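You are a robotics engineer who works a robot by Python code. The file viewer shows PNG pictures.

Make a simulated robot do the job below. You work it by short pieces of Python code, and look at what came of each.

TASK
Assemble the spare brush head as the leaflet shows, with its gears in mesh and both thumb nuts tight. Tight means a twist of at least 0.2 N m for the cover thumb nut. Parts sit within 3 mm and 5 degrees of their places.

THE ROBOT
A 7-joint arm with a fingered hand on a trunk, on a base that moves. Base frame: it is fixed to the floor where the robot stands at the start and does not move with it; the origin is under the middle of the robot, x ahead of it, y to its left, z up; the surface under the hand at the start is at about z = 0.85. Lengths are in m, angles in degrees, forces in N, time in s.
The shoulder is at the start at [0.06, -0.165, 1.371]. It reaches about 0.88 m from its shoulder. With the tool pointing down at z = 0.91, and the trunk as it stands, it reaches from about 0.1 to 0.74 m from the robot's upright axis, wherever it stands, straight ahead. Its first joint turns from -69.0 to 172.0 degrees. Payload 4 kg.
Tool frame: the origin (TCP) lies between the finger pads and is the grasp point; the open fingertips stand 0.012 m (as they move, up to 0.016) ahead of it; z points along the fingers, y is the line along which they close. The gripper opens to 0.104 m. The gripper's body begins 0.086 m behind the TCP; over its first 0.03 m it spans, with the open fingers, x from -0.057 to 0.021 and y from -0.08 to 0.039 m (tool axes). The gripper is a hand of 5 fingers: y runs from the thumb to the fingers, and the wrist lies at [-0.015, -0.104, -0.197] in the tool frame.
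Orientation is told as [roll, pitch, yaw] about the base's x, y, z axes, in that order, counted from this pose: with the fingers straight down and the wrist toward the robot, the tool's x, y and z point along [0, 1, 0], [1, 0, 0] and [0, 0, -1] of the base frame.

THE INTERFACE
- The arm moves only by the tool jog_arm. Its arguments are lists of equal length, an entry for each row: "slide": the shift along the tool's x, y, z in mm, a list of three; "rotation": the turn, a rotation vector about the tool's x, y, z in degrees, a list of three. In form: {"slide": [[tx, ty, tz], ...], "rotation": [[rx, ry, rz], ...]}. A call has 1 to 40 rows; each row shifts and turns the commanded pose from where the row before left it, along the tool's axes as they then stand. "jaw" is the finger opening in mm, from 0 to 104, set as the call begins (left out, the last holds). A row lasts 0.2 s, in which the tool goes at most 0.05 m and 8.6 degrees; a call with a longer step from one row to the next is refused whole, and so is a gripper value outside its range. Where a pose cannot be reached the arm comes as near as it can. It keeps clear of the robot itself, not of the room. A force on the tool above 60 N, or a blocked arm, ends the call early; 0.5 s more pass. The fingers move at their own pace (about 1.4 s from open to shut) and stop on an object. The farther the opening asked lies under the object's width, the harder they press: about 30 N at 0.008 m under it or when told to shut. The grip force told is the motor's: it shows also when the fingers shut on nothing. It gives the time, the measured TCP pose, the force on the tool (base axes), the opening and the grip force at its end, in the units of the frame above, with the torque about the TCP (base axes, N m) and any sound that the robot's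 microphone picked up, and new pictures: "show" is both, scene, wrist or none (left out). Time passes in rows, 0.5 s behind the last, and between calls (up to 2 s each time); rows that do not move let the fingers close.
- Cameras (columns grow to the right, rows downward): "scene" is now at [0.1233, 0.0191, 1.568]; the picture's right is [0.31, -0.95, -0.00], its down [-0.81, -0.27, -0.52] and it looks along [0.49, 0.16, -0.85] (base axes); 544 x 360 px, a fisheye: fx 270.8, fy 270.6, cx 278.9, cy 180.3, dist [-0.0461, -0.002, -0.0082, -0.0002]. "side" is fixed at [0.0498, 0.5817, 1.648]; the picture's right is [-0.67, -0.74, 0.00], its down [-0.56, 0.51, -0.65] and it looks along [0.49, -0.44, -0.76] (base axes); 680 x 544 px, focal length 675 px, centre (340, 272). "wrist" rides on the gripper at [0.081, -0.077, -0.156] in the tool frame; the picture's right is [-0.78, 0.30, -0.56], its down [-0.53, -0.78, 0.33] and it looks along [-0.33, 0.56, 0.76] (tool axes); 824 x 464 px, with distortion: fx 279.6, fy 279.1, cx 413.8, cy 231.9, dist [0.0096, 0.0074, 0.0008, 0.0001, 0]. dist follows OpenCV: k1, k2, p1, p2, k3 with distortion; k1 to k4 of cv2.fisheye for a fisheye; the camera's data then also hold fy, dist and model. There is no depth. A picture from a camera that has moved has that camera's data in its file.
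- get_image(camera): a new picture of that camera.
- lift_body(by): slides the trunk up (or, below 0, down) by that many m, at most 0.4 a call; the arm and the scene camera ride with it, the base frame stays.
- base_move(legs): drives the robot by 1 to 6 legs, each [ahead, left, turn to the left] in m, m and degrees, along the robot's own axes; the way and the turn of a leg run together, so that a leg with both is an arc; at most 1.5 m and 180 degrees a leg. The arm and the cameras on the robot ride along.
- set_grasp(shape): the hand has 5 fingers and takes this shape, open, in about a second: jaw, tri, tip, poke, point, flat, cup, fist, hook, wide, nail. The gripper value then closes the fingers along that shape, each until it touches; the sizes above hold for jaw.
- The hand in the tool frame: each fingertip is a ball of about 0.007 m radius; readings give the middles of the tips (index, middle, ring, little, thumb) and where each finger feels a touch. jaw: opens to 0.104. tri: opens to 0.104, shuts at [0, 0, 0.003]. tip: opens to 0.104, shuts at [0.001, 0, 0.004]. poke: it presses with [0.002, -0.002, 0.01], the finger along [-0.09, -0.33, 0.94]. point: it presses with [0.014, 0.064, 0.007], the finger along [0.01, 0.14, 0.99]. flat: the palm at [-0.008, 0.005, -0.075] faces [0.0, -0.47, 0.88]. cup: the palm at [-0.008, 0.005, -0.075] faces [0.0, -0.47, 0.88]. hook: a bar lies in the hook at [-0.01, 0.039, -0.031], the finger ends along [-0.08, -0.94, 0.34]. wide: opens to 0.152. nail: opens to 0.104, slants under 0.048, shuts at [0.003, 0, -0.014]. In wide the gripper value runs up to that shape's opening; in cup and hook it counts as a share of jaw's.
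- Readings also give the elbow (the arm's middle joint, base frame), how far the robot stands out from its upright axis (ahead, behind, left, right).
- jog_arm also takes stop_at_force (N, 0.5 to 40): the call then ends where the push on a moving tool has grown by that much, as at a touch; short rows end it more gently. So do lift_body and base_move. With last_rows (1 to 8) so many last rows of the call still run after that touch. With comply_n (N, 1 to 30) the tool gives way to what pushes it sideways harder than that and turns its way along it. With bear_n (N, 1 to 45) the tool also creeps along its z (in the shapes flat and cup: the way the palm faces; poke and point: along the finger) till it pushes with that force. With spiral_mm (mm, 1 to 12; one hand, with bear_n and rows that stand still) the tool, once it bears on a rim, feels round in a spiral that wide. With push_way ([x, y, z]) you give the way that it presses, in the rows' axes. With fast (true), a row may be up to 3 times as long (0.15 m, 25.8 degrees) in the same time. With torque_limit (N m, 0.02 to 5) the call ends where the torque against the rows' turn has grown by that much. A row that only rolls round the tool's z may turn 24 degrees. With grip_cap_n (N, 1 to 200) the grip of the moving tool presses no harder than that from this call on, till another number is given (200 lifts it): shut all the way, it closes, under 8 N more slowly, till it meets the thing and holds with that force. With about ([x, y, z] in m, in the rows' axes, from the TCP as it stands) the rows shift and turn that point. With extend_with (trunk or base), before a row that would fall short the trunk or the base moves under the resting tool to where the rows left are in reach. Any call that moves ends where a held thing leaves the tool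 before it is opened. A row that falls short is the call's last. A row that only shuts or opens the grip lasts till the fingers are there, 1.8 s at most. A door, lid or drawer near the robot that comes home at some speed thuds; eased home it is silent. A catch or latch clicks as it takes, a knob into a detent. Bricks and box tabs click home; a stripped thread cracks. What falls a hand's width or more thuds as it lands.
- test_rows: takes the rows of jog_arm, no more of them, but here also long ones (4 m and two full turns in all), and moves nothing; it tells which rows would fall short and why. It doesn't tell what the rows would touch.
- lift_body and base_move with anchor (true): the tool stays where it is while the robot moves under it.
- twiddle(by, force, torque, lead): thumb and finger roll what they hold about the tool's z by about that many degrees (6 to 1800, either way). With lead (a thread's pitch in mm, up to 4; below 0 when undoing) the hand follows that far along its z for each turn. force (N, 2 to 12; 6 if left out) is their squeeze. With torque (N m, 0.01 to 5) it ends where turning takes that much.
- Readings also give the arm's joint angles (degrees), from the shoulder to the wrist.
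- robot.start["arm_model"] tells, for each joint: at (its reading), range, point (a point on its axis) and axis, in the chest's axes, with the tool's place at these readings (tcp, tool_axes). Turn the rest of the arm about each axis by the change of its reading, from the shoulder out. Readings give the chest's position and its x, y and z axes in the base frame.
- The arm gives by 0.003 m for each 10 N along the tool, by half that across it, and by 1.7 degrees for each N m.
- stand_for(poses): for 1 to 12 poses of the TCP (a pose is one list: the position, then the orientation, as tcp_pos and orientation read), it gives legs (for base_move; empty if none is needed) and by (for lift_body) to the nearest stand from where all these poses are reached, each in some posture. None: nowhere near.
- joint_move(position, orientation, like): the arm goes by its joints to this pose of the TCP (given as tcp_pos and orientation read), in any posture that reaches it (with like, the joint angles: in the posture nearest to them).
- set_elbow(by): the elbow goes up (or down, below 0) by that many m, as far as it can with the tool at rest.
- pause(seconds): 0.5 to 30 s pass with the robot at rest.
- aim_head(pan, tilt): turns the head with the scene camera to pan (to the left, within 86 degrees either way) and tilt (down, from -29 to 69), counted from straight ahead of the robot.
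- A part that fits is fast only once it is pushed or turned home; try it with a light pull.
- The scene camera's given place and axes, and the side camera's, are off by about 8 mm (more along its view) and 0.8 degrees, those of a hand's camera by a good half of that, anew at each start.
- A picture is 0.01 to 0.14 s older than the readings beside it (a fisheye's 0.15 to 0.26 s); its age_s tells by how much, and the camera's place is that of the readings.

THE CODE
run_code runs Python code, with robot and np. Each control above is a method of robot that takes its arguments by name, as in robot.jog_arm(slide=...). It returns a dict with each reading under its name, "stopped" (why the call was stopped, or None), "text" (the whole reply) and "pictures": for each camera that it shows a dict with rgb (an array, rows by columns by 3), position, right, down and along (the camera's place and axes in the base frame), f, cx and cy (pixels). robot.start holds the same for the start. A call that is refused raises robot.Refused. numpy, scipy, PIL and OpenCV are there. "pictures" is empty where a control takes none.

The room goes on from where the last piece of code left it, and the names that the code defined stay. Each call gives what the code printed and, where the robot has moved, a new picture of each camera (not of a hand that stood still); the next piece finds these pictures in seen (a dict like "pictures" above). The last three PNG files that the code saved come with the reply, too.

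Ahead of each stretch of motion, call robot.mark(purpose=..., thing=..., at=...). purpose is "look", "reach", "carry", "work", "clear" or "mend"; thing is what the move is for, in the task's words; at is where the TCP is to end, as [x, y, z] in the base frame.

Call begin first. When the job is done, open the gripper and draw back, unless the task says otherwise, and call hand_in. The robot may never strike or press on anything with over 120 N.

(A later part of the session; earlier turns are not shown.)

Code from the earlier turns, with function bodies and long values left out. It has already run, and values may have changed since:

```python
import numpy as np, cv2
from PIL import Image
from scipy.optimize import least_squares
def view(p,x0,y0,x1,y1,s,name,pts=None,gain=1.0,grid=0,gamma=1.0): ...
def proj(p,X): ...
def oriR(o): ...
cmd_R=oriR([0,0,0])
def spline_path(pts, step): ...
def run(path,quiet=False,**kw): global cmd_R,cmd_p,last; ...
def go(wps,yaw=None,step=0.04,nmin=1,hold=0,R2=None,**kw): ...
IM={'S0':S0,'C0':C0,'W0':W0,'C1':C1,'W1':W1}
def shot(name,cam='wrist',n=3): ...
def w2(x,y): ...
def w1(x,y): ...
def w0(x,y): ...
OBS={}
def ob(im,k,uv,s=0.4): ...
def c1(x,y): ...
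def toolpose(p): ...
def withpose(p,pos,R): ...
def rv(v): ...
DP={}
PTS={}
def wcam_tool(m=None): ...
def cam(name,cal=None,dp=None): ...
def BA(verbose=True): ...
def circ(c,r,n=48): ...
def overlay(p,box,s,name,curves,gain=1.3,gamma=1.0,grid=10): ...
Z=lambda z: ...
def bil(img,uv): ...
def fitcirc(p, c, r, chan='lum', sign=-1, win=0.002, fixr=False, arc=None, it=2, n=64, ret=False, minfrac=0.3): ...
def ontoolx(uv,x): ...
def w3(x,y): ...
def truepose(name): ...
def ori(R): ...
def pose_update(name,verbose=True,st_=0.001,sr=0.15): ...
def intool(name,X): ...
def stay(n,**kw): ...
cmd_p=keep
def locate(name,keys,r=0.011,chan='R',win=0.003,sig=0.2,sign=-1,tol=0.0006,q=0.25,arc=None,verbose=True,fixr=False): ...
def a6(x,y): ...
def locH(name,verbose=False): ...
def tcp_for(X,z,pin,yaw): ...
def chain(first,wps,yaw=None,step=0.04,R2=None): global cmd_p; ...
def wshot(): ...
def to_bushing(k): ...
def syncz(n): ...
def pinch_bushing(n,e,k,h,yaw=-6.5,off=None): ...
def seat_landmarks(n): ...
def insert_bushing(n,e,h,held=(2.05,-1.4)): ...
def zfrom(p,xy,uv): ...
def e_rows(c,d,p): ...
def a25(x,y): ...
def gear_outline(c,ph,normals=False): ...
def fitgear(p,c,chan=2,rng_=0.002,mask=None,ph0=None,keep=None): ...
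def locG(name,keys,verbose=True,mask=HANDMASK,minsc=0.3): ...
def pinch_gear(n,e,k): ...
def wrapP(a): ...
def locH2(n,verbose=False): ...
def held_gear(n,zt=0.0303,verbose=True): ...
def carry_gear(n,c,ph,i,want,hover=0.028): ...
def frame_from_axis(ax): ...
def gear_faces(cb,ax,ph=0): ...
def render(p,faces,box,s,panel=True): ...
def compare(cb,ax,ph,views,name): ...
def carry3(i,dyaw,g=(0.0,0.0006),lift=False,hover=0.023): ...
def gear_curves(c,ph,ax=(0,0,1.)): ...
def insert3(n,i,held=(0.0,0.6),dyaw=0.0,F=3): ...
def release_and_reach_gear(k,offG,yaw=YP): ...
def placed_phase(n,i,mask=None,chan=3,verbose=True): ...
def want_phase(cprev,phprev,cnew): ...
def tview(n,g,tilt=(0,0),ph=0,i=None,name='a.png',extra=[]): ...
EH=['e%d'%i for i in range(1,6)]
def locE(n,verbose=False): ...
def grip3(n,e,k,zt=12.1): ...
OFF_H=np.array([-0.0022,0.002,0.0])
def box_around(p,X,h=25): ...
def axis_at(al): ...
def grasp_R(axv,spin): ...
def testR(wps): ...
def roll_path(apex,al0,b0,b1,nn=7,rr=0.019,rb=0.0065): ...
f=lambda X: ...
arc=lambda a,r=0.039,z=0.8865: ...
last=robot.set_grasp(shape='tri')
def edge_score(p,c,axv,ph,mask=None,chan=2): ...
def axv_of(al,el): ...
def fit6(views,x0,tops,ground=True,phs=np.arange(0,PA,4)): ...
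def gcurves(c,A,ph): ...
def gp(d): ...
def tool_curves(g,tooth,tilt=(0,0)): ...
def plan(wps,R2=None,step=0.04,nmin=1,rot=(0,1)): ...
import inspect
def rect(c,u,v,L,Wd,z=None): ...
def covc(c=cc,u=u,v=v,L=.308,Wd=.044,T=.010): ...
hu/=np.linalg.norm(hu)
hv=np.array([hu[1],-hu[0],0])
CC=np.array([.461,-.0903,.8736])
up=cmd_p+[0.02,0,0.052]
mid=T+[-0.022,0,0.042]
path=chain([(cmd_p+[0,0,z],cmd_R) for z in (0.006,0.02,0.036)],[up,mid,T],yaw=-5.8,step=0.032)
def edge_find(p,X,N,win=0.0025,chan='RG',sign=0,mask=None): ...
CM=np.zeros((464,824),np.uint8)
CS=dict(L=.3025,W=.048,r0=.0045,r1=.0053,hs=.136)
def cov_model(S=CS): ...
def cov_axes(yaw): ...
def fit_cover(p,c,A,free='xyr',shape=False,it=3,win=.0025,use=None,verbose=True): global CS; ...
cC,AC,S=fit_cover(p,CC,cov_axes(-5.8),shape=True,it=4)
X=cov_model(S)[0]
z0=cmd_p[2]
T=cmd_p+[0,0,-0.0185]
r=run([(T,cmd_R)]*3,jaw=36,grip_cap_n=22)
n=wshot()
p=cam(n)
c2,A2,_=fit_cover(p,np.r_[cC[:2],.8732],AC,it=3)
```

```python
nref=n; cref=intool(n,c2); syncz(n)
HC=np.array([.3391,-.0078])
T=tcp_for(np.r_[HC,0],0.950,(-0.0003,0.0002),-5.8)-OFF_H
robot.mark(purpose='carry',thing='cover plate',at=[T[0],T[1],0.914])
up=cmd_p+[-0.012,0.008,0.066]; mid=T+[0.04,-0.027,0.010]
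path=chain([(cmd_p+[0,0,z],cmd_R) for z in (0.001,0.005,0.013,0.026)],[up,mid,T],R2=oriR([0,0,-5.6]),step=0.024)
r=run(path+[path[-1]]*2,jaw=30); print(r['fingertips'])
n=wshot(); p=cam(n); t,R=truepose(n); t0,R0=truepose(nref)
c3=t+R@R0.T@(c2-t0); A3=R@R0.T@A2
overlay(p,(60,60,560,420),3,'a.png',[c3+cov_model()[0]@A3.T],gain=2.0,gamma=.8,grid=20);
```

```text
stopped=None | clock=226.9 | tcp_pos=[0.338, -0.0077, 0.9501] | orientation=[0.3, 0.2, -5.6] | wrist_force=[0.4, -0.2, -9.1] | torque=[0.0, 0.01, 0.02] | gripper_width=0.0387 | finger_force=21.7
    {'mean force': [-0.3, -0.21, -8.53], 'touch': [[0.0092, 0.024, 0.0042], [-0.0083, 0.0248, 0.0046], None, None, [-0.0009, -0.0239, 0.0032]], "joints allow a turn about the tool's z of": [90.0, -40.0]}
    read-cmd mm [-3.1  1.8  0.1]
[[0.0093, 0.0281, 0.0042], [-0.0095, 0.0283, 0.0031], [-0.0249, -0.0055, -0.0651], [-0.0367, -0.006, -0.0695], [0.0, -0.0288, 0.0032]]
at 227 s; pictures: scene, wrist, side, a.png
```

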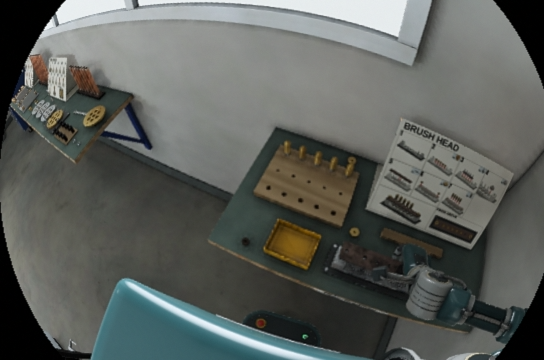

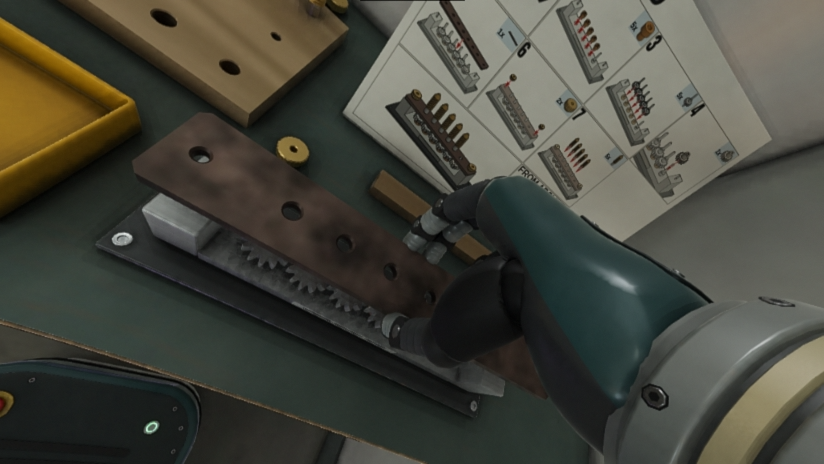

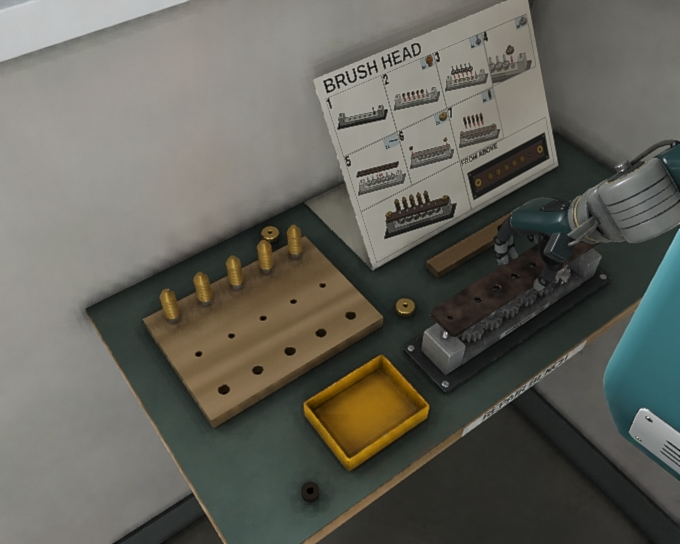

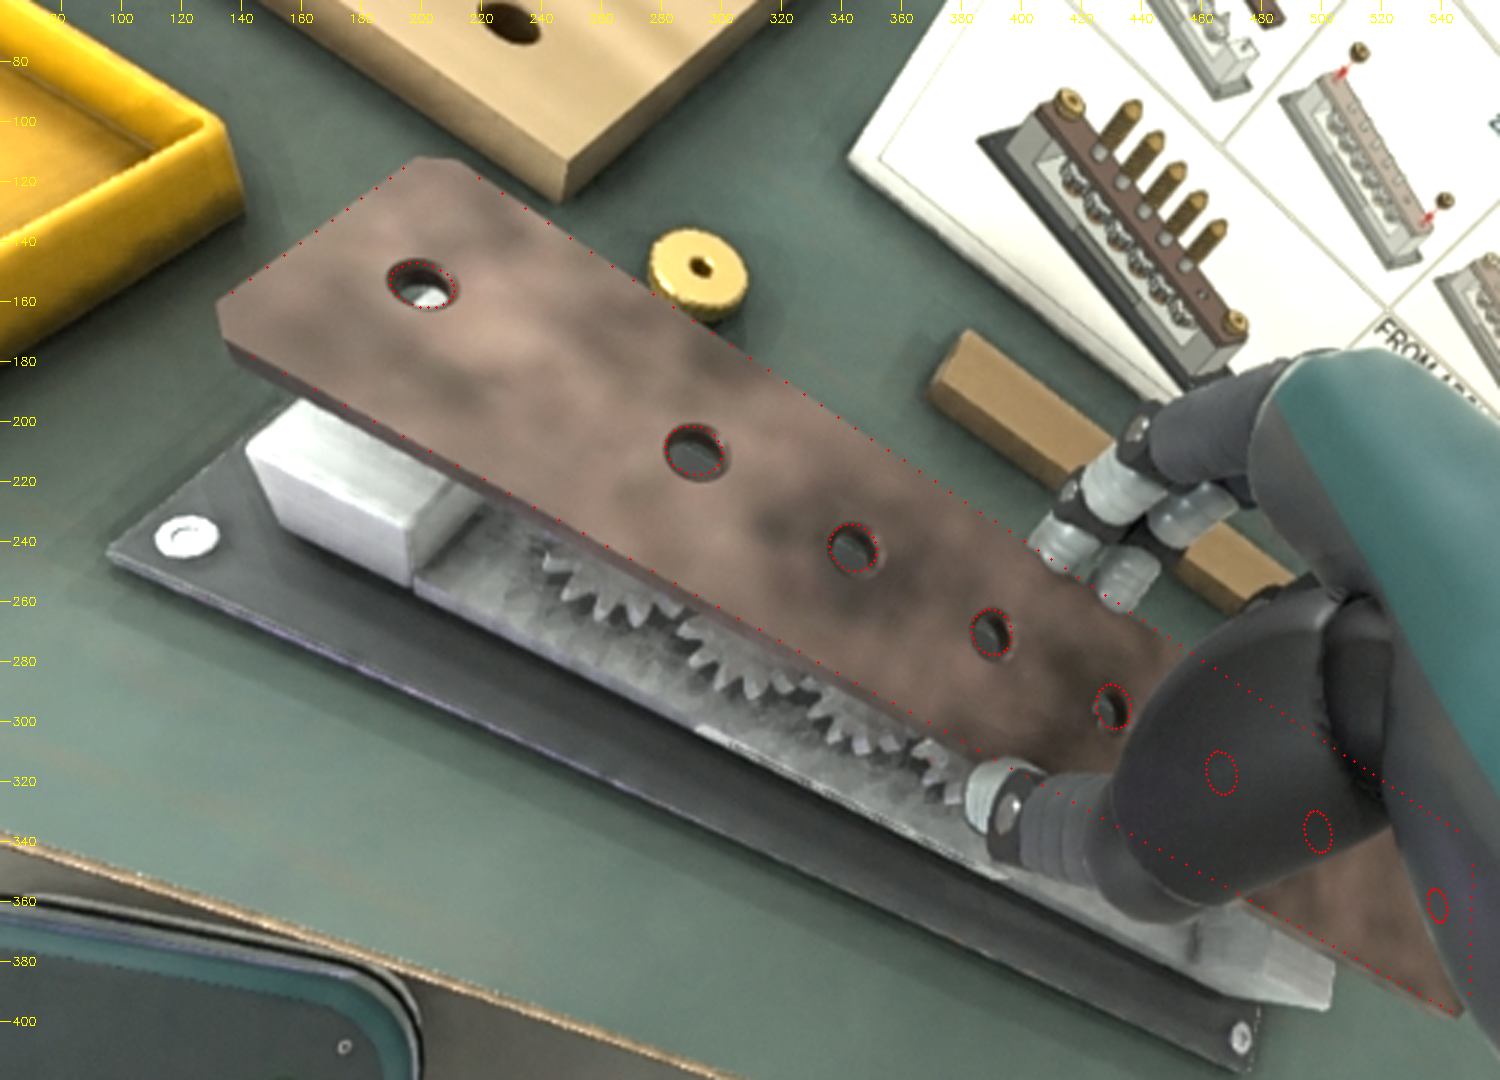

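```python
locE(n,True); locate(n,['scr0','scr1','scr2'],r=0.0045,chan='lum',win=0.0015,tol=0.0004,q=0.2,sig=0.3)
locate(n,['nutA'],r=0.014,win=0.002,tol=.0005,sig=.35,q=.3,arc=[(-100,90)])
pose_update(n); p=cam(n); t,R=truepose(n)
c3=t+R@R0.T@(c2-t0); A3=R@R0.T@A2
print('from grasp', np.round(c3*1000,2), np.degrees(np.arctan2(-A3[0,0],A3[1,0])),np.degrees(np.arcsin(A3[2,:2])))
CS.update(r0=.0046,r1=.0056)
for free in ['xyr','xyrz','xyrzt']:
    for nm,(c_,A_) in [(nref,(c2,A2)),(n,(c3,A3))]:
        o=fit_cover(cam(nm),c_,A_,free=free,it=3,win=.0012,verbose=False); A=o[1]
        print(free,nm,np.round(o[0]*1000,2),round(np.degrees(np.arctan2(-A[0,0],A[1,0])),2),np.round(np.degrees(np.arcsin(A[2,:2])),2),np.round(intool(nm,o[0]),2))
print('studs',PTS['studL'],PTS['studR'],np.degrees(np.arctan2(-(PTS['studL']-PTS['studR'])[0],(PTS['studL']-PTS['studR'])[1])))
ks=np.array([PTS['k%d'%i] for i in range(1,6)]); print(ks); print(np.array([PTS['h%d'%i] for i in range(1,6)]))
print([ (k,PTS[k]) for k in ['scr0','scr1','scr2']])
blk=np.vstack([rect(np.r_[HC,0]+hu*.0,hu,hv,.303,.048,z=.906)])
overlay(p,(90,170,300,300),7,'a.png',[blk,circ(PTS['scr1'],.0045),circ(PTS['scr2'],.0045)],gain=1.5,gamma=.8,grid=20)
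overlay(p,(420,340,520,420),10,'b.png',[blk,circ(PTS['scr0'],.0045)],gain=1.5,gamma=.8,grid=20);
```

```text
W64 e4 [0.73 0.9 ] 7.68 0.25 35 REJ
W64 e5 [ 1.05 -0.47] 6.69 0.25 43 REJ
W64 scr0 [-0.03  1.21] 4.31 0.23 59 REJ
W64 scr1 [-3.94 -0.37] 7.62 0.39 39 REJ
W64 scr2 [-0.67 -1.63] 4.89 0.21 20 REJ
W64 nutA [ 0.29 -1.  ] 12.7 0.11 10 REJ
Traceback (most recent call last):
  File "code97", line 3, in <module>
    pose_update(n); p=cam(n); t,R=truepose(n)
    ~~~~~~~~~~~^^^
  File "code18", line 6, in pose_update
    s=least_squares(f,DP.get(name,np.zeros(6)),x_scale=1e-3,loss='soft_l1',f_scale=1.5); DP[name]=s.x
  File "code18", line 5, in f
    def f(d): return np.r_[((proj(cam(name,dp={name:d}),X)-U)/S[:,None]).ravel(),d[:3]/np.radians(sr),d[3:]/st_]
                             ~~~~~~~~~~~~~~~~~~~~~~~~~~~~~^~
ValueError: operands could not be broadcast together with shapes (0,2) (0,)
at 227 s; pictures: none, as the robot has not moved
```

```python
p=cam(n); ims=[]
for k,rr in [('scr0',.0045),('scr1',.0045),('scr2',.0045),('nutA',.014)]:
    uu=proj(p,PTS[k])[0]; print(k,PTS[k],uu)
    im=overlay(p,(uu[0]-22,uu[1]-22,uu[0]+23,uu[1]+23),8,None,[circ(PTS[k],rr),circ(PTS[k],rr*.2)],gain=1.2,grid=10); ims.append(im[:352,:352])
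Image.fromarray(np.hstack(ims)).save('a.png')
print([(k,len([1 for (i,kk) in OBS if kk==k])) for k in PTS])
blk=np.vstack([rect(np.r_[HC,0]+hu*.0,hu,hv,.303,.048,z=.906)])
a=overlay(p,(90,170,260,280),5,None,[blk,circ(PTS['scr1'],.0045),circ(PTS['scr2'],.0045)],gain=1.5,gamma=.8,grid=20)
b=overlay(p,(420,320,530,430),5,None,[blk,circ(PTS['scr0'],.0045)],gain=1.5,gamma=.8,grid=20)
Image.fromarray(np.hstack([a,b])).save('b.png')
```

```text
scr0 [0.3909 0.1484 0.8597] [183.8757 179.1124]
scr1 [0.3194 0.1556 0.8597] [106.482  264.2147]
scr2 [ 0.2867 -0.1641  0.8597] [478.7988 387.0437]
nutA [0.4469 0.1036 0.8641] [275.2256 151.1151]
[('b1', 12), ('b2', 12), ('b3', 11), ('b4', 11), ('b5', 7), ('boardBR', 5), ('br1', 2), ('br5', 3), ('c0', 8), ('c1', 6), ('c2', 6), ('c3', 6), ('c4', 3), ('c5', 3), ('c6', 4), ('c7', 4), ('g1', 3), ('g2', 4), ('g3', 6), ('g4', 4), ('g5', 6), ('h1', 4), ('h2', 3), ('h3', 3), ('h4', 3), ('h5', 3), ('leafBL', 6), ('leafBR', 2), ('leafTL', 4), ('nutA', 32), ('nutB', 6), ('pin', 3), ('scr0', 18), ('scr1', 20), ('scr2', 12), ('studL', 3), ('studR', 3), ('k1', 11), ('k2', 8), ('k3', 6), ('k4', 4), ('k5', 2), ('G1', 16), ('G2', 14), ('G3', 12), ('G4', 8), ('G5', 5), ('e1', 7), ('e2', 10), ('e3', 12), ('e4', 18), ('e5', 10), ('P1', 4), ('P2', 4), ('baseBack', 1), ('post', 0), ('DG', 0)]
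at 227 s; pictures: a.png, b.png
```

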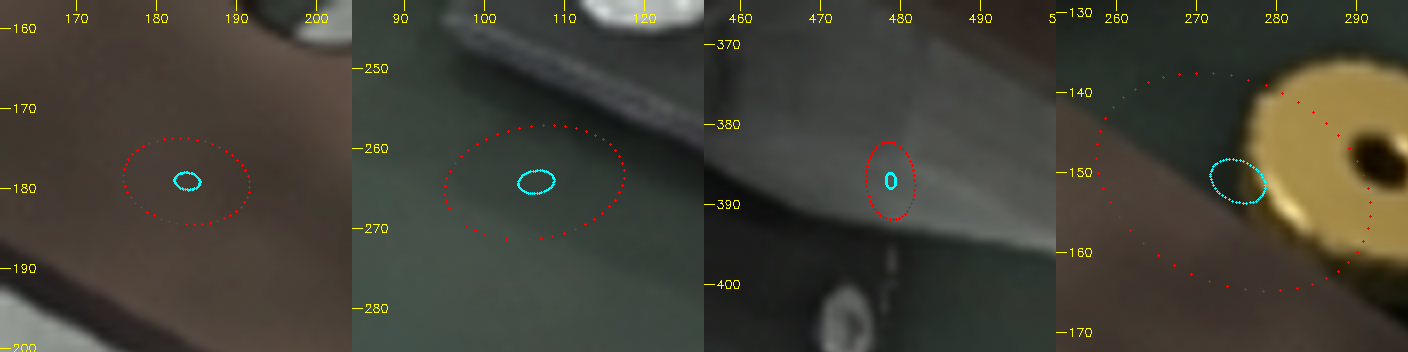

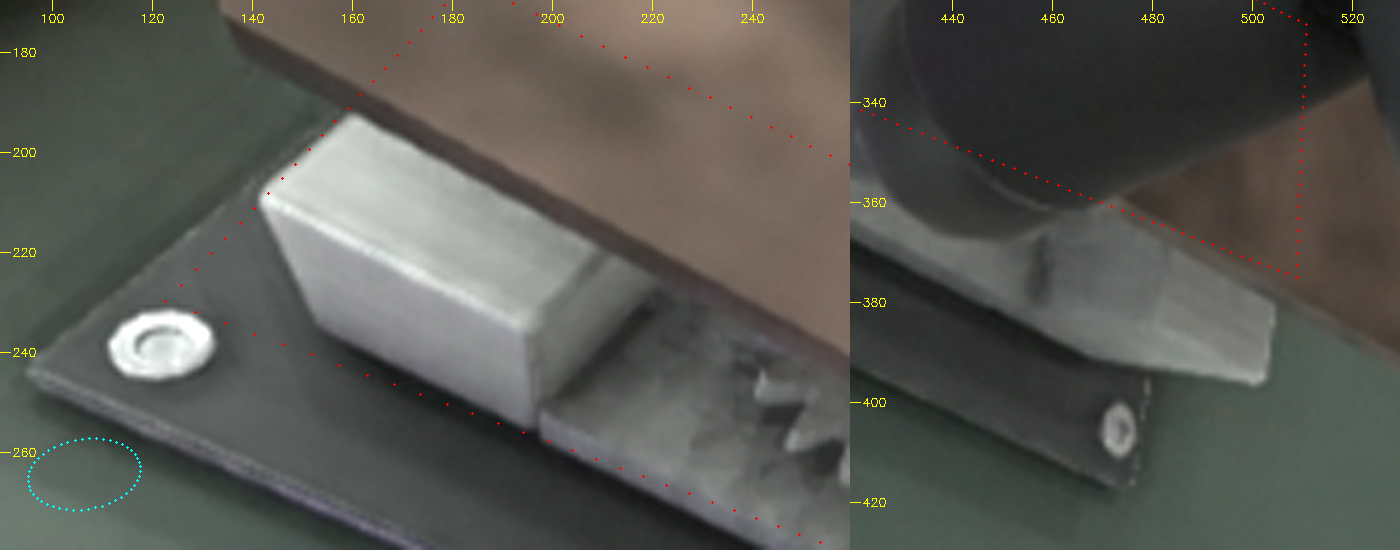

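```python
print(IM[n]['position'],IM[nref]['position'],IM[n].get('age_s'))
print(truepose(n)[0],ori(truepose(n)[1]),DP.get(n))
print(last['text'])
for k in ['e4','e5','leafBL','boardBR','nutA','g5','G5']: print(k,PTS[k],proj(cam(n),PTS[k]))
L={'scr1':(121.8,238.4),'scr2':(473.3,405.3),'nutA':(293,148.7),'e4':(163,17),'e5':(230,66.5),'leafBL':(343,113)}
X=np.array([PTS[k] for k in L]); U=np.array(list(L.values()))
s=least_squares(lambda d:(proj(cam(n,dp={n:d}),X)-U).ravel(),np.zeros(6),x_scale=1e-3)
print(np.degrees(s.x[:3]),s.x[3:]*1000,np.round(s.fun,1))
shot('Sx','side'); view(IM['Sx'],380,210,640,410,5,'a.png',gain=1.5,grid=20);
```

```text
[0.269  0.0793 1.1046] [ 0.3915 -0.0021  1.0283] 0.041
[ 0.338  -0.0077  0.9501] [ 0.3  0.2 -5.6] None
clock: 226.9
tcp_pos: [0.338, -0.0077, 0.9501]
orientation: [0.3, 0.2, -5.6]
wrist_force: [0.4, -0.2, -9.1]
mean force: [-0.3, -0.21, -8.53]
torque: [0.0, 0.01, 0.02]
gripper_width: 0.0387
finger_force: 21.7
shape: tri
fingertips: [[0.0093, 0.0281, 0.0042], [-0.0095, 0.0283, 0.0031], [-0.0249, -0.0055, -0.0651], [-0.0367, -0.006, -0.0695], [0.0, -0.0288, 0.0032]]
touch: [[0.0092, 0.024, 0.0042], [-0.0083, 0.0248, 0.0046], -, -, [-0.0009, -0.0239, 0.0032]]
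joint angles: [36.0, 75.1, -88.0, 136.2, 1.3, -64.3, 93.3]
elbow: [0.1223, -0.2803, 1.2844]
joints allow a turn about the tool's z of: [90.0, -40.0]
trunk travel left (down, up): [-0.867, 0.043]
robot x, y, heading: [-0.0033, 0.2101, 0.2]
stands out: [0.401, 0.24, 0.24, 0.559]
chest position: [0.0016, 0.2045, 1.3689]
chest axes: [[1.0, -0.0001, -0.0017], [0.0001, 1.0, 0.0037], [0.0017, -0.0037, 1.0]]
head pan, tilt: [18.2, 58.7]
e4 [0.4885 0.2311 0.871 ] [[114.776   17.5765]]
e5 [0.4832 0.1793 0.871 ] [[196.3231  68.2504]]
leafBL [0.5362 0.084  0.8531] [[321.3424 106.668 ]]
boardBR [0.6486 0.1258 0.8709] [[319.1263  13.7332]]
nutA [0.4469 0.1036 0.8641] [[275.2256 151.1151]]
g5 [0.553  0.1724 0.9182] [[245.6951 -22.5434]]
G5 [0.5532 0.172  0.8814] [[243.0671  19.2893]]
[-0.4438 -0.008   6.2003] [ 0.8037  0.8484 -0.3918] [ 0.   0.2  0.   0.3  0.4  0.1  0.6 -0.2 -0.2  0.1 -1.2 -0.7]
at 227 s; pictures: a.png
```

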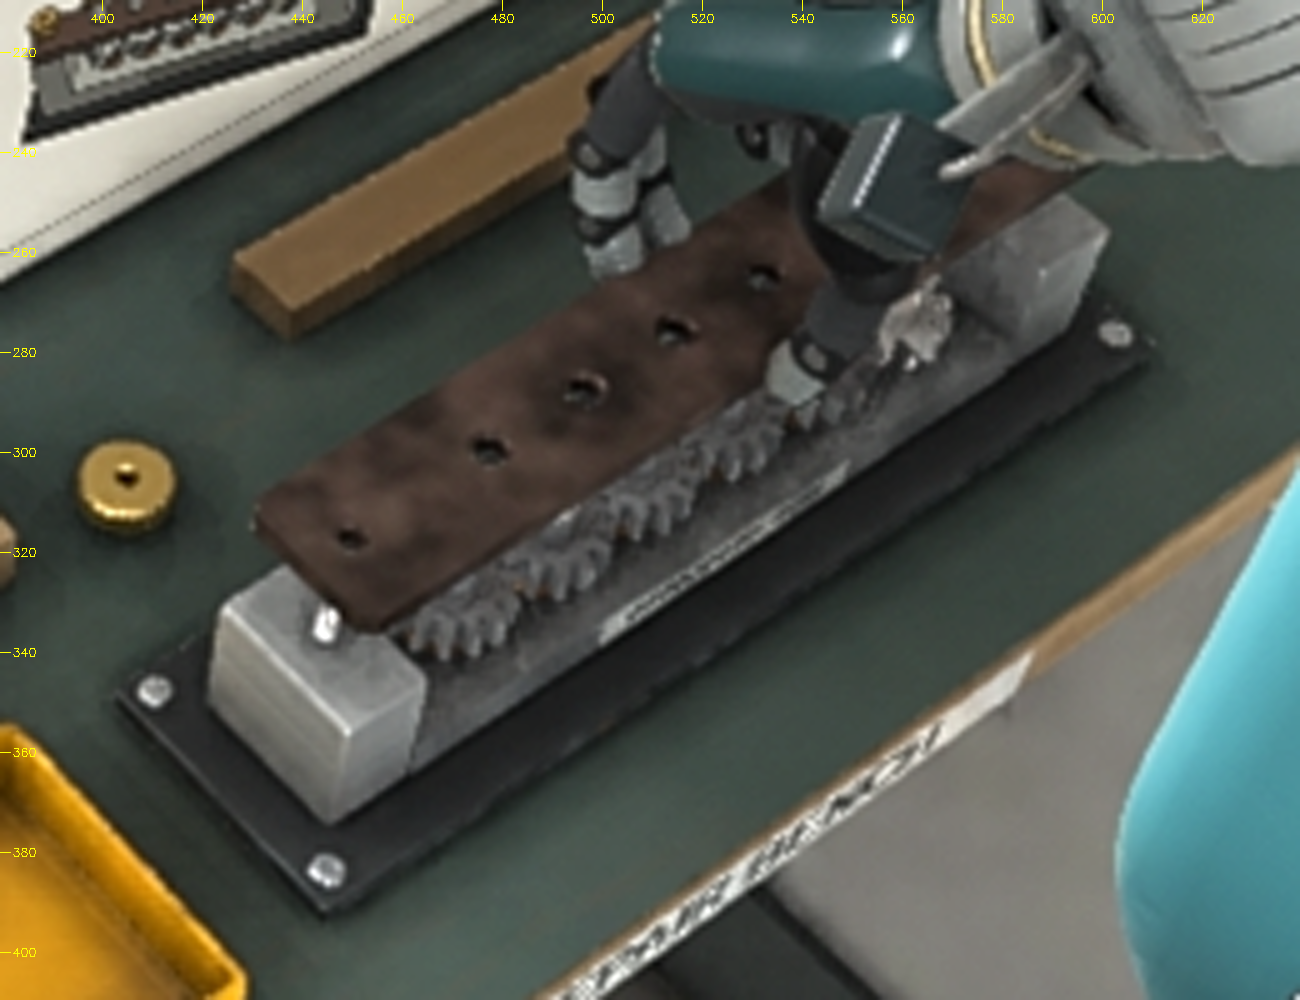

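```python
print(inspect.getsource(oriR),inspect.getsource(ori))
R0=np.array([[0,1,0],[1,0,0],[0,0,-1.]]).T
import types,builtins
used=set()
def names(co):
    import dis
    out={i.argval for i in dis.get_instructions(co) if i.opname=='LOAD_GLOBAL'}
    for c_ in co.co_consts:
        if isinstance(c_,types.CodeType): out|=names(c_)
    return out
for k_,f_ in list(globals().items()):
    if isinstance(f_,types.FunctionType) and f_.__globals__ is globals():
        for g_ in names(f_.__code__):
            if g_ in globals() and not callable(globals()[g_]) and not isinstance(globals()[g_],types.ModuleType): used.add((g_,k_))
from collections import defaultdict
dd=defaultdict(list)
for g_,k_ in used: dd[g_].append(k_)
print({g_:v_[:4] for g_,v_ in dd.items()})
print(ori(cmd_R))
for key in [k for k in OBS if k[0]==n]: del OBS[key]
locE(n,True); locate(n,['scr1','scr2'],r=0.0045,chan='lum',win=0.002,tol=0.0004,q=0.2,sig=0.3)
locate(n,['nutA'],r=0.014,win=0.002,tol=.0005,sig=.35,q=.3,arc=[(-100,90)])
pose_update(n)
```

```text
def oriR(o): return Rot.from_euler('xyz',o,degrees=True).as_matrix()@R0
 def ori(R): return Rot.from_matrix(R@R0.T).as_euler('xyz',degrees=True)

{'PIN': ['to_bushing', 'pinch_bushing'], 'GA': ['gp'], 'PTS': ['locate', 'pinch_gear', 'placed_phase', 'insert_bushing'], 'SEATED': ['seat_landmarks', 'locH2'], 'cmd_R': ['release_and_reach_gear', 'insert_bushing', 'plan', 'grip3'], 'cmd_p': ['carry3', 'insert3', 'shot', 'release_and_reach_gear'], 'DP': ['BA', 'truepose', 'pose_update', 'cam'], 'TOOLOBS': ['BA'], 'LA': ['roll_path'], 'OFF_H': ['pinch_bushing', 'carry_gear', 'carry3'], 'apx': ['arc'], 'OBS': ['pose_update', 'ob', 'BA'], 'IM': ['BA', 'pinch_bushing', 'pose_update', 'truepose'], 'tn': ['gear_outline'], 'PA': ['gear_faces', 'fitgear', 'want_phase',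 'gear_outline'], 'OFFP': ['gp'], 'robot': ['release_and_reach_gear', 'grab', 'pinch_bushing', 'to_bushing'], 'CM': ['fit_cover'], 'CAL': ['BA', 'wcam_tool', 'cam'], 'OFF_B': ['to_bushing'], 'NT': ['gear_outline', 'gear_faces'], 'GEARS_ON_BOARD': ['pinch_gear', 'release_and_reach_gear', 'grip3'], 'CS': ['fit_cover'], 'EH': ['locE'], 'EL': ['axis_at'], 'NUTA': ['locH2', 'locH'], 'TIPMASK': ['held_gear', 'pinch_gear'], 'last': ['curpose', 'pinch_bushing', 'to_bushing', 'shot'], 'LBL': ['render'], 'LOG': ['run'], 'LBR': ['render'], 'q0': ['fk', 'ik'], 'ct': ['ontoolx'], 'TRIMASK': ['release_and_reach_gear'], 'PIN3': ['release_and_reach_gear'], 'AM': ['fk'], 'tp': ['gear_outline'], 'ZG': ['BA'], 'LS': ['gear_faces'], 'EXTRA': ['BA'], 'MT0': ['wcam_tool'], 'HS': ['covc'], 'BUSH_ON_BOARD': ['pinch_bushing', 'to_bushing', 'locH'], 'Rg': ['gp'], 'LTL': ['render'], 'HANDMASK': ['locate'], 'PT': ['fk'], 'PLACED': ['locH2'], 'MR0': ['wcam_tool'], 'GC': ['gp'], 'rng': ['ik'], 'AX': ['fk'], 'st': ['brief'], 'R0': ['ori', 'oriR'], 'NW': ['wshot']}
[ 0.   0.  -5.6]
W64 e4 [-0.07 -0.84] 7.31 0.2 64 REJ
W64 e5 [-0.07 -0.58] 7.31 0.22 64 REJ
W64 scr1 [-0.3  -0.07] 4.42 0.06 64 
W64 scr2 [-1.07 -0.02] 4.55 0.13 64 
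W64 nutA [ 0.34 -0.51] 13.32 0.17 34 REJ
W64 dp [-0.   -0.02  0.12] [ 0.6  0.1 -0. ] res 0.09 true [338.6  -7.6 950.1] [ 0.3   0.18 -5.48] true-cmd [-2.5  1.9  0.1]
at 227 s; pictures: none, as the robot has not moved
```

```python
def locC(n,verbose=False):
    locate(n,EH,r=0.0074,chan='R',sign=1,win=0.002,tol=0.0005,q=0.3,sig=0.5,verbose=verbose)
    locate(n,['scr1','scr2'],r=0.0045,chan='lum',win=0.002,tol=0.0004,q=0.2,sig=0.15,verbose=verbose)
    return pose_update(n)
t,R=locC(n,True); p=cam(n); tg,Rg_=truepose(nref)
c3=t+R@Rg_.T@(c2-tg); A3=R@Rg_.T@A2
def cpr(tag,c,A): print(tag,np.round(c*1000,2),'yaw',round(np.degrees(np.arctan2(-A[0,0],A[1,0])),2),'left up/far up',np.round(np.degrees(np.arcsin(A[2,:2])),2))
cpr('from grasp',c3,A3)
CS.update(r0=.0046,r1=.0056)
for free in ['xyr','xyrz','xyrzt']:
    for nm,(c_,A_) in [(nref,(c2,A2)),(n,(c3,A3))]:
        o=fit_cover(cam(nm),c_,A_,free=free,it=3,win=.0012,verbose=False)
        cpr(free+' '+nm,o[0],o[1])
def lineyaw(P): 
    P=np.array(P)[:,:2]; c=P.mean(0); d=np.linalg.svd(P-c)[2][0]; d*=np.sign(d[1]); return np.round(c*1000,2),round(np.degrees(np.arctan2(-d[0],d[1])),2)
print('studs',lineyaw([PTS['studL'],PTS['studR']]),'k',lineyaw([PTS['k%d'%i] for i in range(1,6)]),'h',lineyaw([PTS['h%d'%i] for i in range(1,6)]),'scr',lineyaw([PTS['scr1'],PTS['scr2']]))
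sc0=(PTS['scr0']+PTS['scr2'])/2; print('screw diagonal centre',sc0)
blk=np.vstack([rect(sc0,hu,hv,.303,.048,z=.906)])
a=overlay(p,(90,170,260,280),5,None,[blk,circ(PTS['scr1'],.0045),circ(PTS['scr2'],.0045)],gain=1.5,gamma=.8,grid=20)
b=overlay(p,(420,320,530,430),5,None,[blk,circ(PTS['scr2'],.0045)],gain=1.5,gamma=.8,grid=20)
Image.fromarray(np.hstack([a,b])).save('b.png')
```

```text
W64 e4 [ 0.11 -0.4 ] 7.33 0.19 64 
W64 e5 [ 0.26 -0.19] 7.34 0.21 64 
W64 scr1 [0.02 0.01] 4.42 0.06 64 
W64 scr2 [-0.09 -0.1 ] 4.54 0.13 64 
W64 dp [ 0.01 -0.06  0.15] [ 0.6  0.1 -0. ] res 0.46 true [338.6  -7.6 950.1] [ 0.32  0.14 -5.45] true-cmd [-2.5  1.9  0.1]
from grasp [339.23  -8.43 948.85] yaw -5.42 left up/far up [ 0.12 -0.14]
xyr W63 [462.01 -90.12 873.2 ] yaw -6.08 left up/far up [0. 0.]
xyr W64 [338.38  -8.24 948.85] yaw -5.93 left up/far up [ 0.12 -0.14]
xyrz W63 [461.55 -90.6  874.39] yaw -6.03 left up/far up [0. 0.]
xyrz W64 [338.04  -8.65 949.77] yaw -5.9 left up/far up [ 0.12 -0.14]
xyrzt W63 [461.98 -90.7  873.14] yaw -5.87 left up/far up [0.56 0.  ]
xyrzt W64 [338.29  -8.88 948.89] yaw -5.7 left up/far up [ 0.66 -0.14]
studs (array([339.04,  -7.76]), np.float64(-6.14)) k (array([340.49,   9.55]), np.float64(-5.9)) h (array([340.24,   9.81]), np.float64(-5.77)) scr (array([303.04,  -4.25]), np.float64(-5.83))
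screw diagonal centre [ 0.3388 -0.0079  0.8597]
at 227 s; pictures: b.png
```

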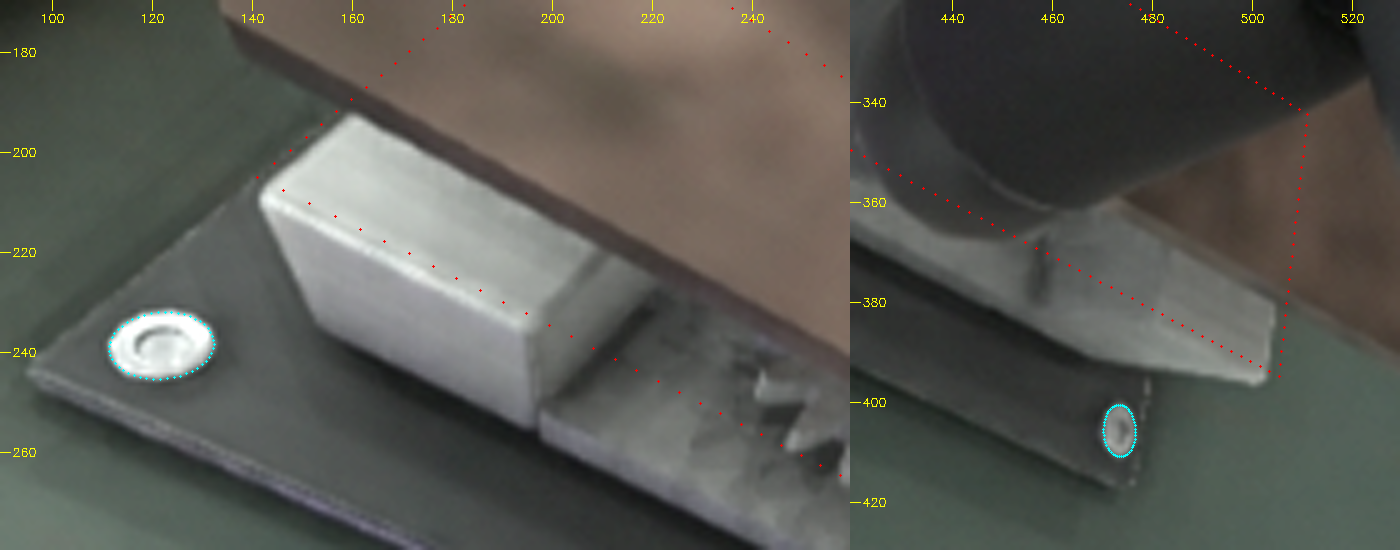

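```python
HC=np.array([.3389,-.0078]); HYAW=-5.85
cv_,Av_,_=fit_cover(p,c3+[0,0,.0004],A3,it=3,win=.0012,verbose=False); cpr('now',cv_,Av_)
COV_T=((cv_-t)@R,R.T@Av_)
d=np.r_[HC-cv_[:2],0]; print(d*1000)
r=run([(cmd_p+d*k+[0,0,-z],cmd_R) for k,z in ((.6,.004),(1,.008),(1,.0098))],quiet=True); print(r['tcp_pos'],r['wrist_force'])
n=wshot(); t,R=locC(n); p=cam(n)
cv_,Av_,_=fit_cover(p,t+R@COV_T[0],R@COV_T[1],it=3,win=.0012,verbose=False); cpr('now',cv_,Av_)
view(p,120,100,470,340,4,'a.png',gain=2.0,gamma=.8,grid=20);
```

```text
now [338.26  -8.44 949.25] yaw -5.91 left up/far up [ 0.12 -0.14]
[0.645  0.6424 0.    ]
[0.339, -0.0074, 0.9406] [0.0, -0.1, -8.5]
W65 dp [-0.06  0.01  0.21] [ 0.2 -0.3 -0.8] res 0.12 true [339.2  -7.7 939.8] [ 0.24  0.21 -5.49] true-cmd [-2.6  1.1 -0.4]
now [338.78  -8.77 939.02] yaw -5.93 left up/far up [ 0.04 -0.21]
at 228 s; pictures: scene, wrist, side, a.png
```

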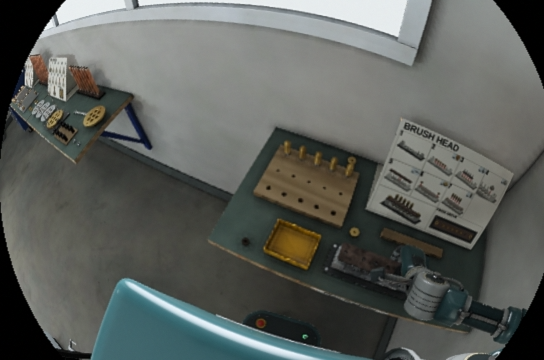

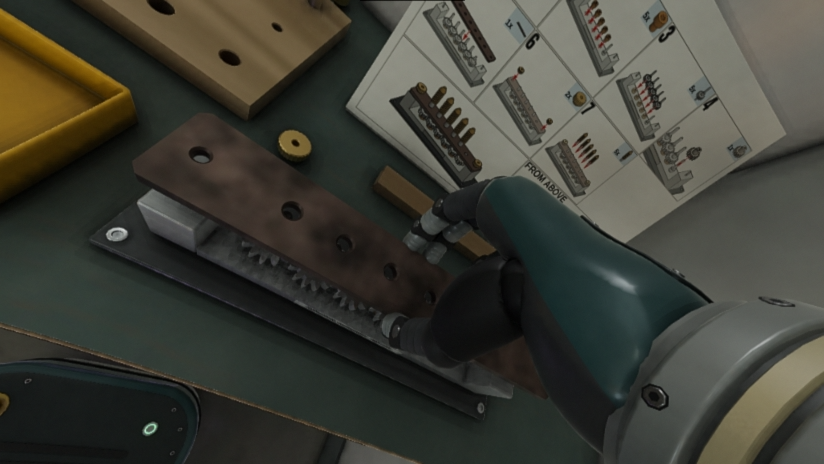

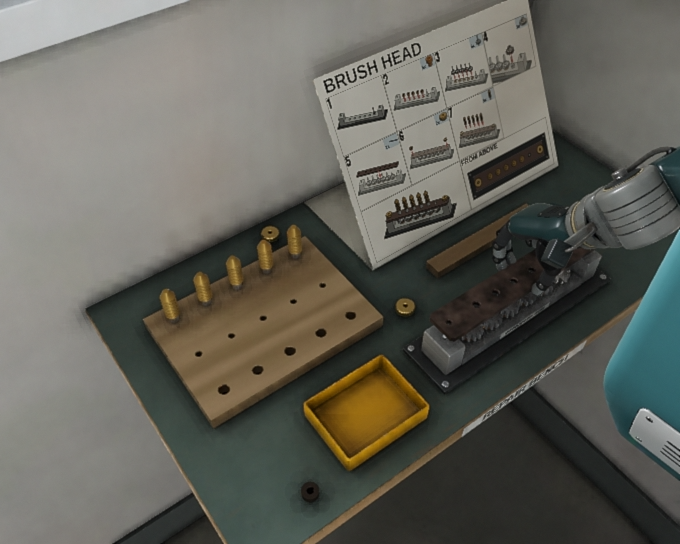

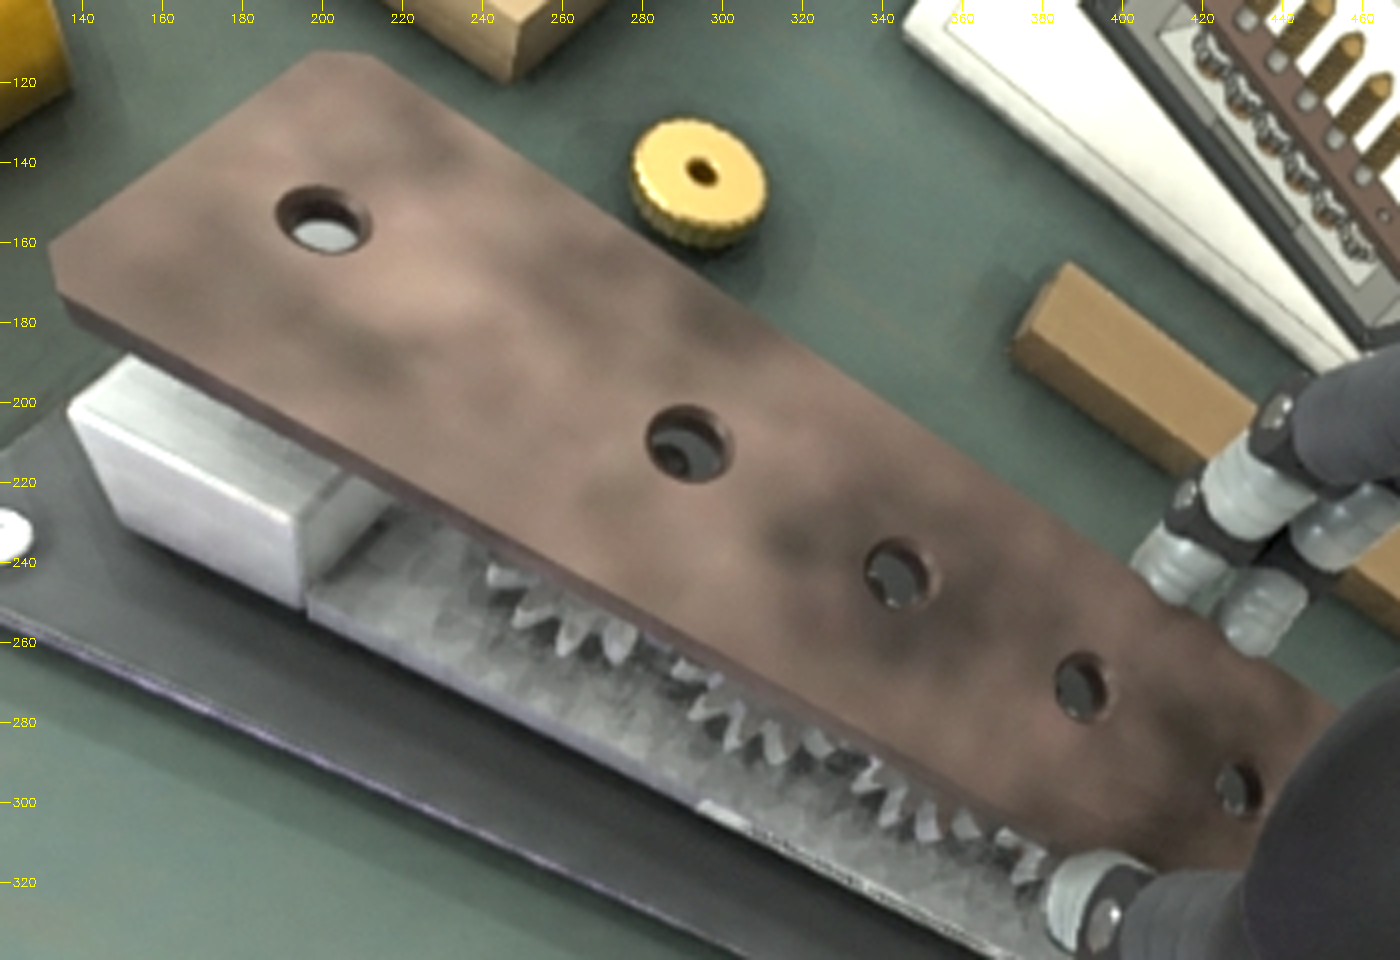

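```python
d=np.array([.0003,.0007,0])
zs=[0.5,2,4,6,8,11,14,17,20,23,25,27]
r=run([(cmd_p+d+[0,0,-z/1000],cmd_R) for z in zs],stop_at_force=4)
n=wshot(); t,R=locC(n); p=cam(n)
cv_,Av_,_=fit_cover(p,t+R@COV_T[0],R@COV_T[1],free='xyrzt',it=3,win=.002,verbose=False); cpr('now',cv_,Av_)
view(p,120,100,470,340,4,'a.png',gain=2.0,gamma=.8,grid=20);
```

```text
stopped=stopped in row 11: the force on the tool changed by as much as was asked; the commanded pose now lies on the row's line, as far along as the tool got | clock=230.5 | tcp_pos=[0.3392, -0.0073, 0.9218] | orientation=[0.2, 0.3, -5.7] | wrist_force=[-0.7, -0.3, -8.1] | torque=[-0.01, -0.01, -0.04] | gripper_width=0.0381 | finger_force=22.0
    {'touch': [[0.0088, 0.0238, 0.0042], [-0.0091, 0.0242, 0.0037], None, None, [-0.0006, -0.0241, 0.0026]], "joints allow a turn about the tool's z of": [90.0, -40.0], 'stopped in row 11': "the force on the tool changed by as much as was asked; the commanded pose now lies on the row's line, as far along as the tool got"}
    read-cmd mm [-2.9  0.8  8.6]
W66 dp [ 0.02 -0.02  0.16] [ 0.5  0.5 -0.5] res 0.03 true [339.7  -6.8 921.3] [ 0.22  0.28 -5.54] true-cmd [-2.4  1.4  8.1]
now [340.51  -8.38 919.22] yaw -4.33 left up/far up [ 0.53 -0.27]
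at 231 s; pictures: scene, wrist, side, a.png
```

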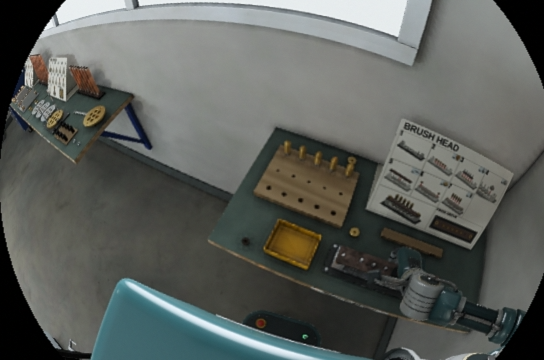

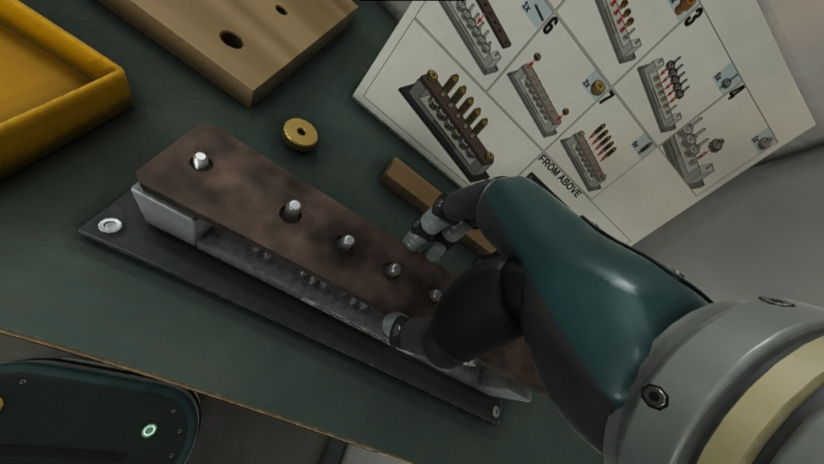

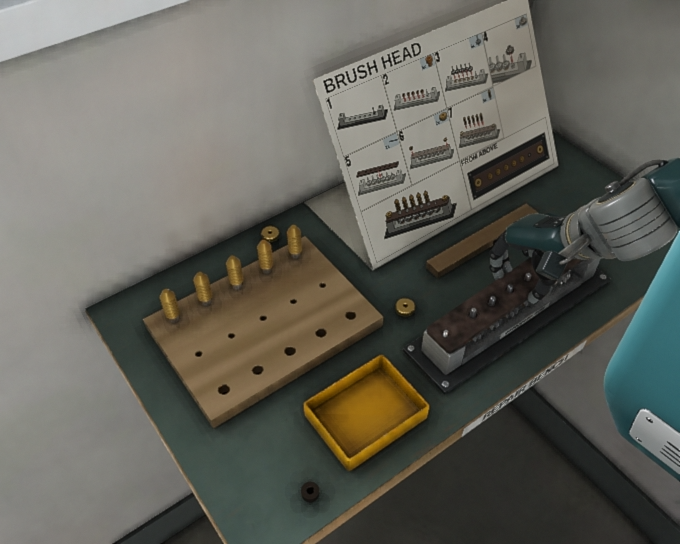

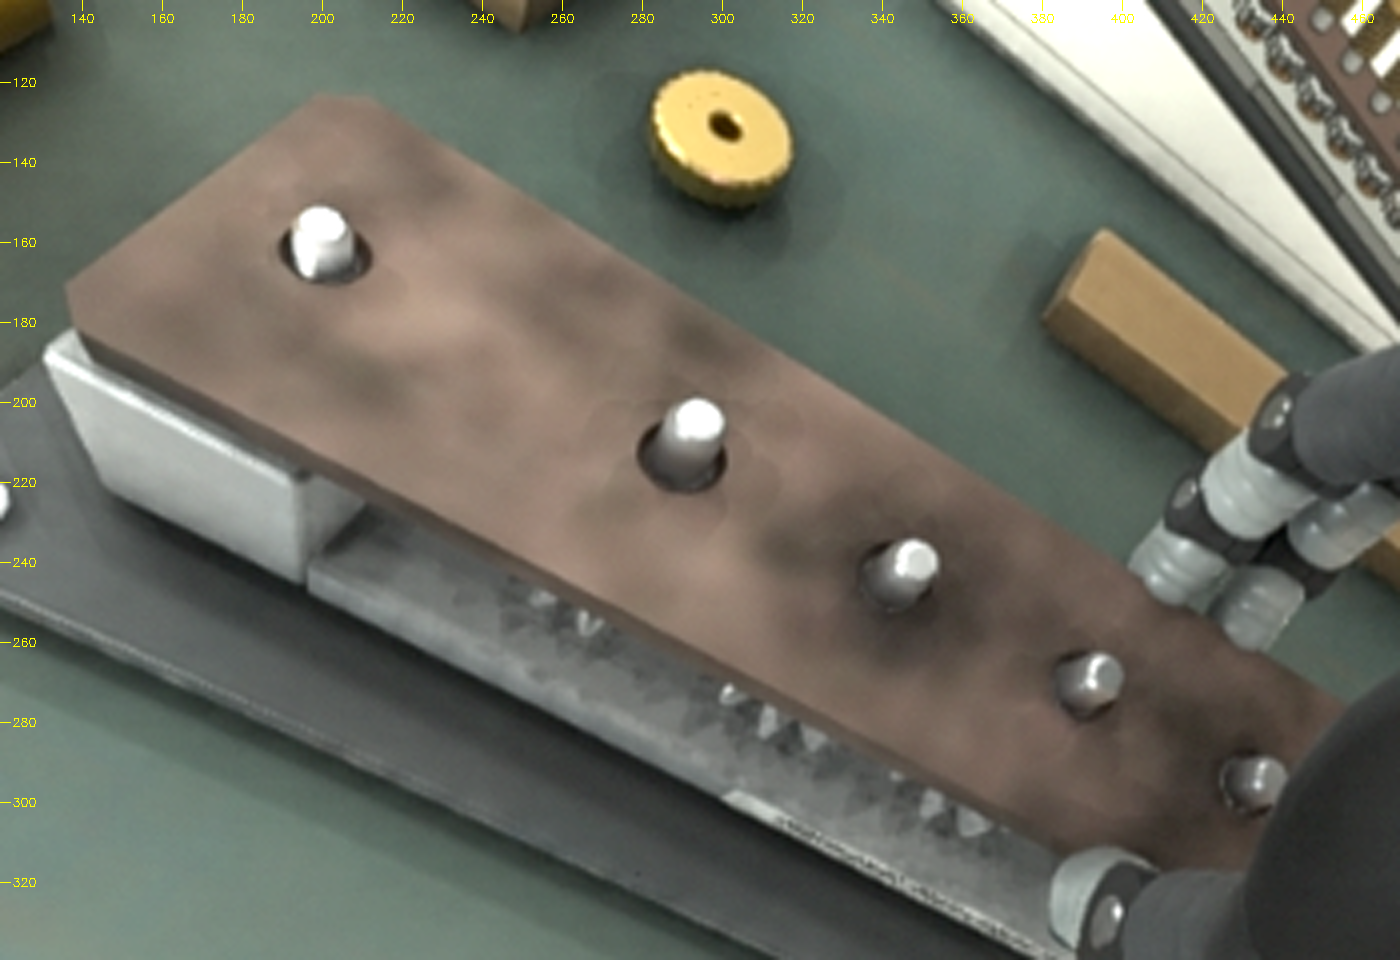

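```python
best=None
for tl in (-1.5,-2.5,-3.5):
    A_=R@COV_T[1]; A_=rv(np.radians(tl)*np.cross(A_[:,0],[0,0,1.]))@A_
    o=fit_cover(p,t+R@COV_T[0],A_,free='xyrt',it=4,win=.0025,use=['far','near','left'],verbose=True)
cv_,Av_,_=o
o2=fit_cover(p,cv_,Av_,free='xyrzt',it=3,win=.0012,use=['far','near','left','h0','h1','h2','h3'],verbose=True)
overlay(p,(110,100,560,420),3,'a.png',[cv_+cov_model()[0]@Av_.T],gain=2.0,gamma=.8,grid=20)
shot('Sx','side'); view(IM['Sx'],400,210,640,400,6,'b.png',gain=1.6,grid=20)
shot('Cx','scene'); view(IM['Cx'],315,225,455,320,9,'c.png',gain=1.6,grid=20);
```

```text
c [340.2   -7.21 920.54] yaw -5.65 left end up deg -3.59 far side up -0.29  res {np.str_('far'): (30, 0.21), np.str_('left'): (12, 0.08), np.str_('near'): (34, 0.14)}
c [340.25  -7.21 920.54] yaw -5.62 left end up deg -3.59 far side up -0.3  res {np.str_('far'): (30, 0.16), np.str_('left'): (12, 0.09), np.str_('near'): (35, 0.13)}
c [340.24  -7.26 920.54] yaw -5.61 left end up deg -3.55 far side up -0.3  res {np.str_('far'): (30, 0.22), np.str_('left'): (12, 0.11), np.str_('near'): (35, 0.11)}
c [340.71  -8.19 919.37] yaw -5.13 left end up deg -2.51 far side up -0.33  res {np.str_('far'): (30, 0.17), np.str_('h0'): (18, 0.24), np.str_('h1'): (18, 0.66), np.str_('h2'): (20, 0.57), np.str_('h3'): (18, 0.49), np.str_('left'): (12, 0.26), np.str_('near'): (33, 0.14)}
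at 231 s; pictures: a.png, b.png, c.png
```

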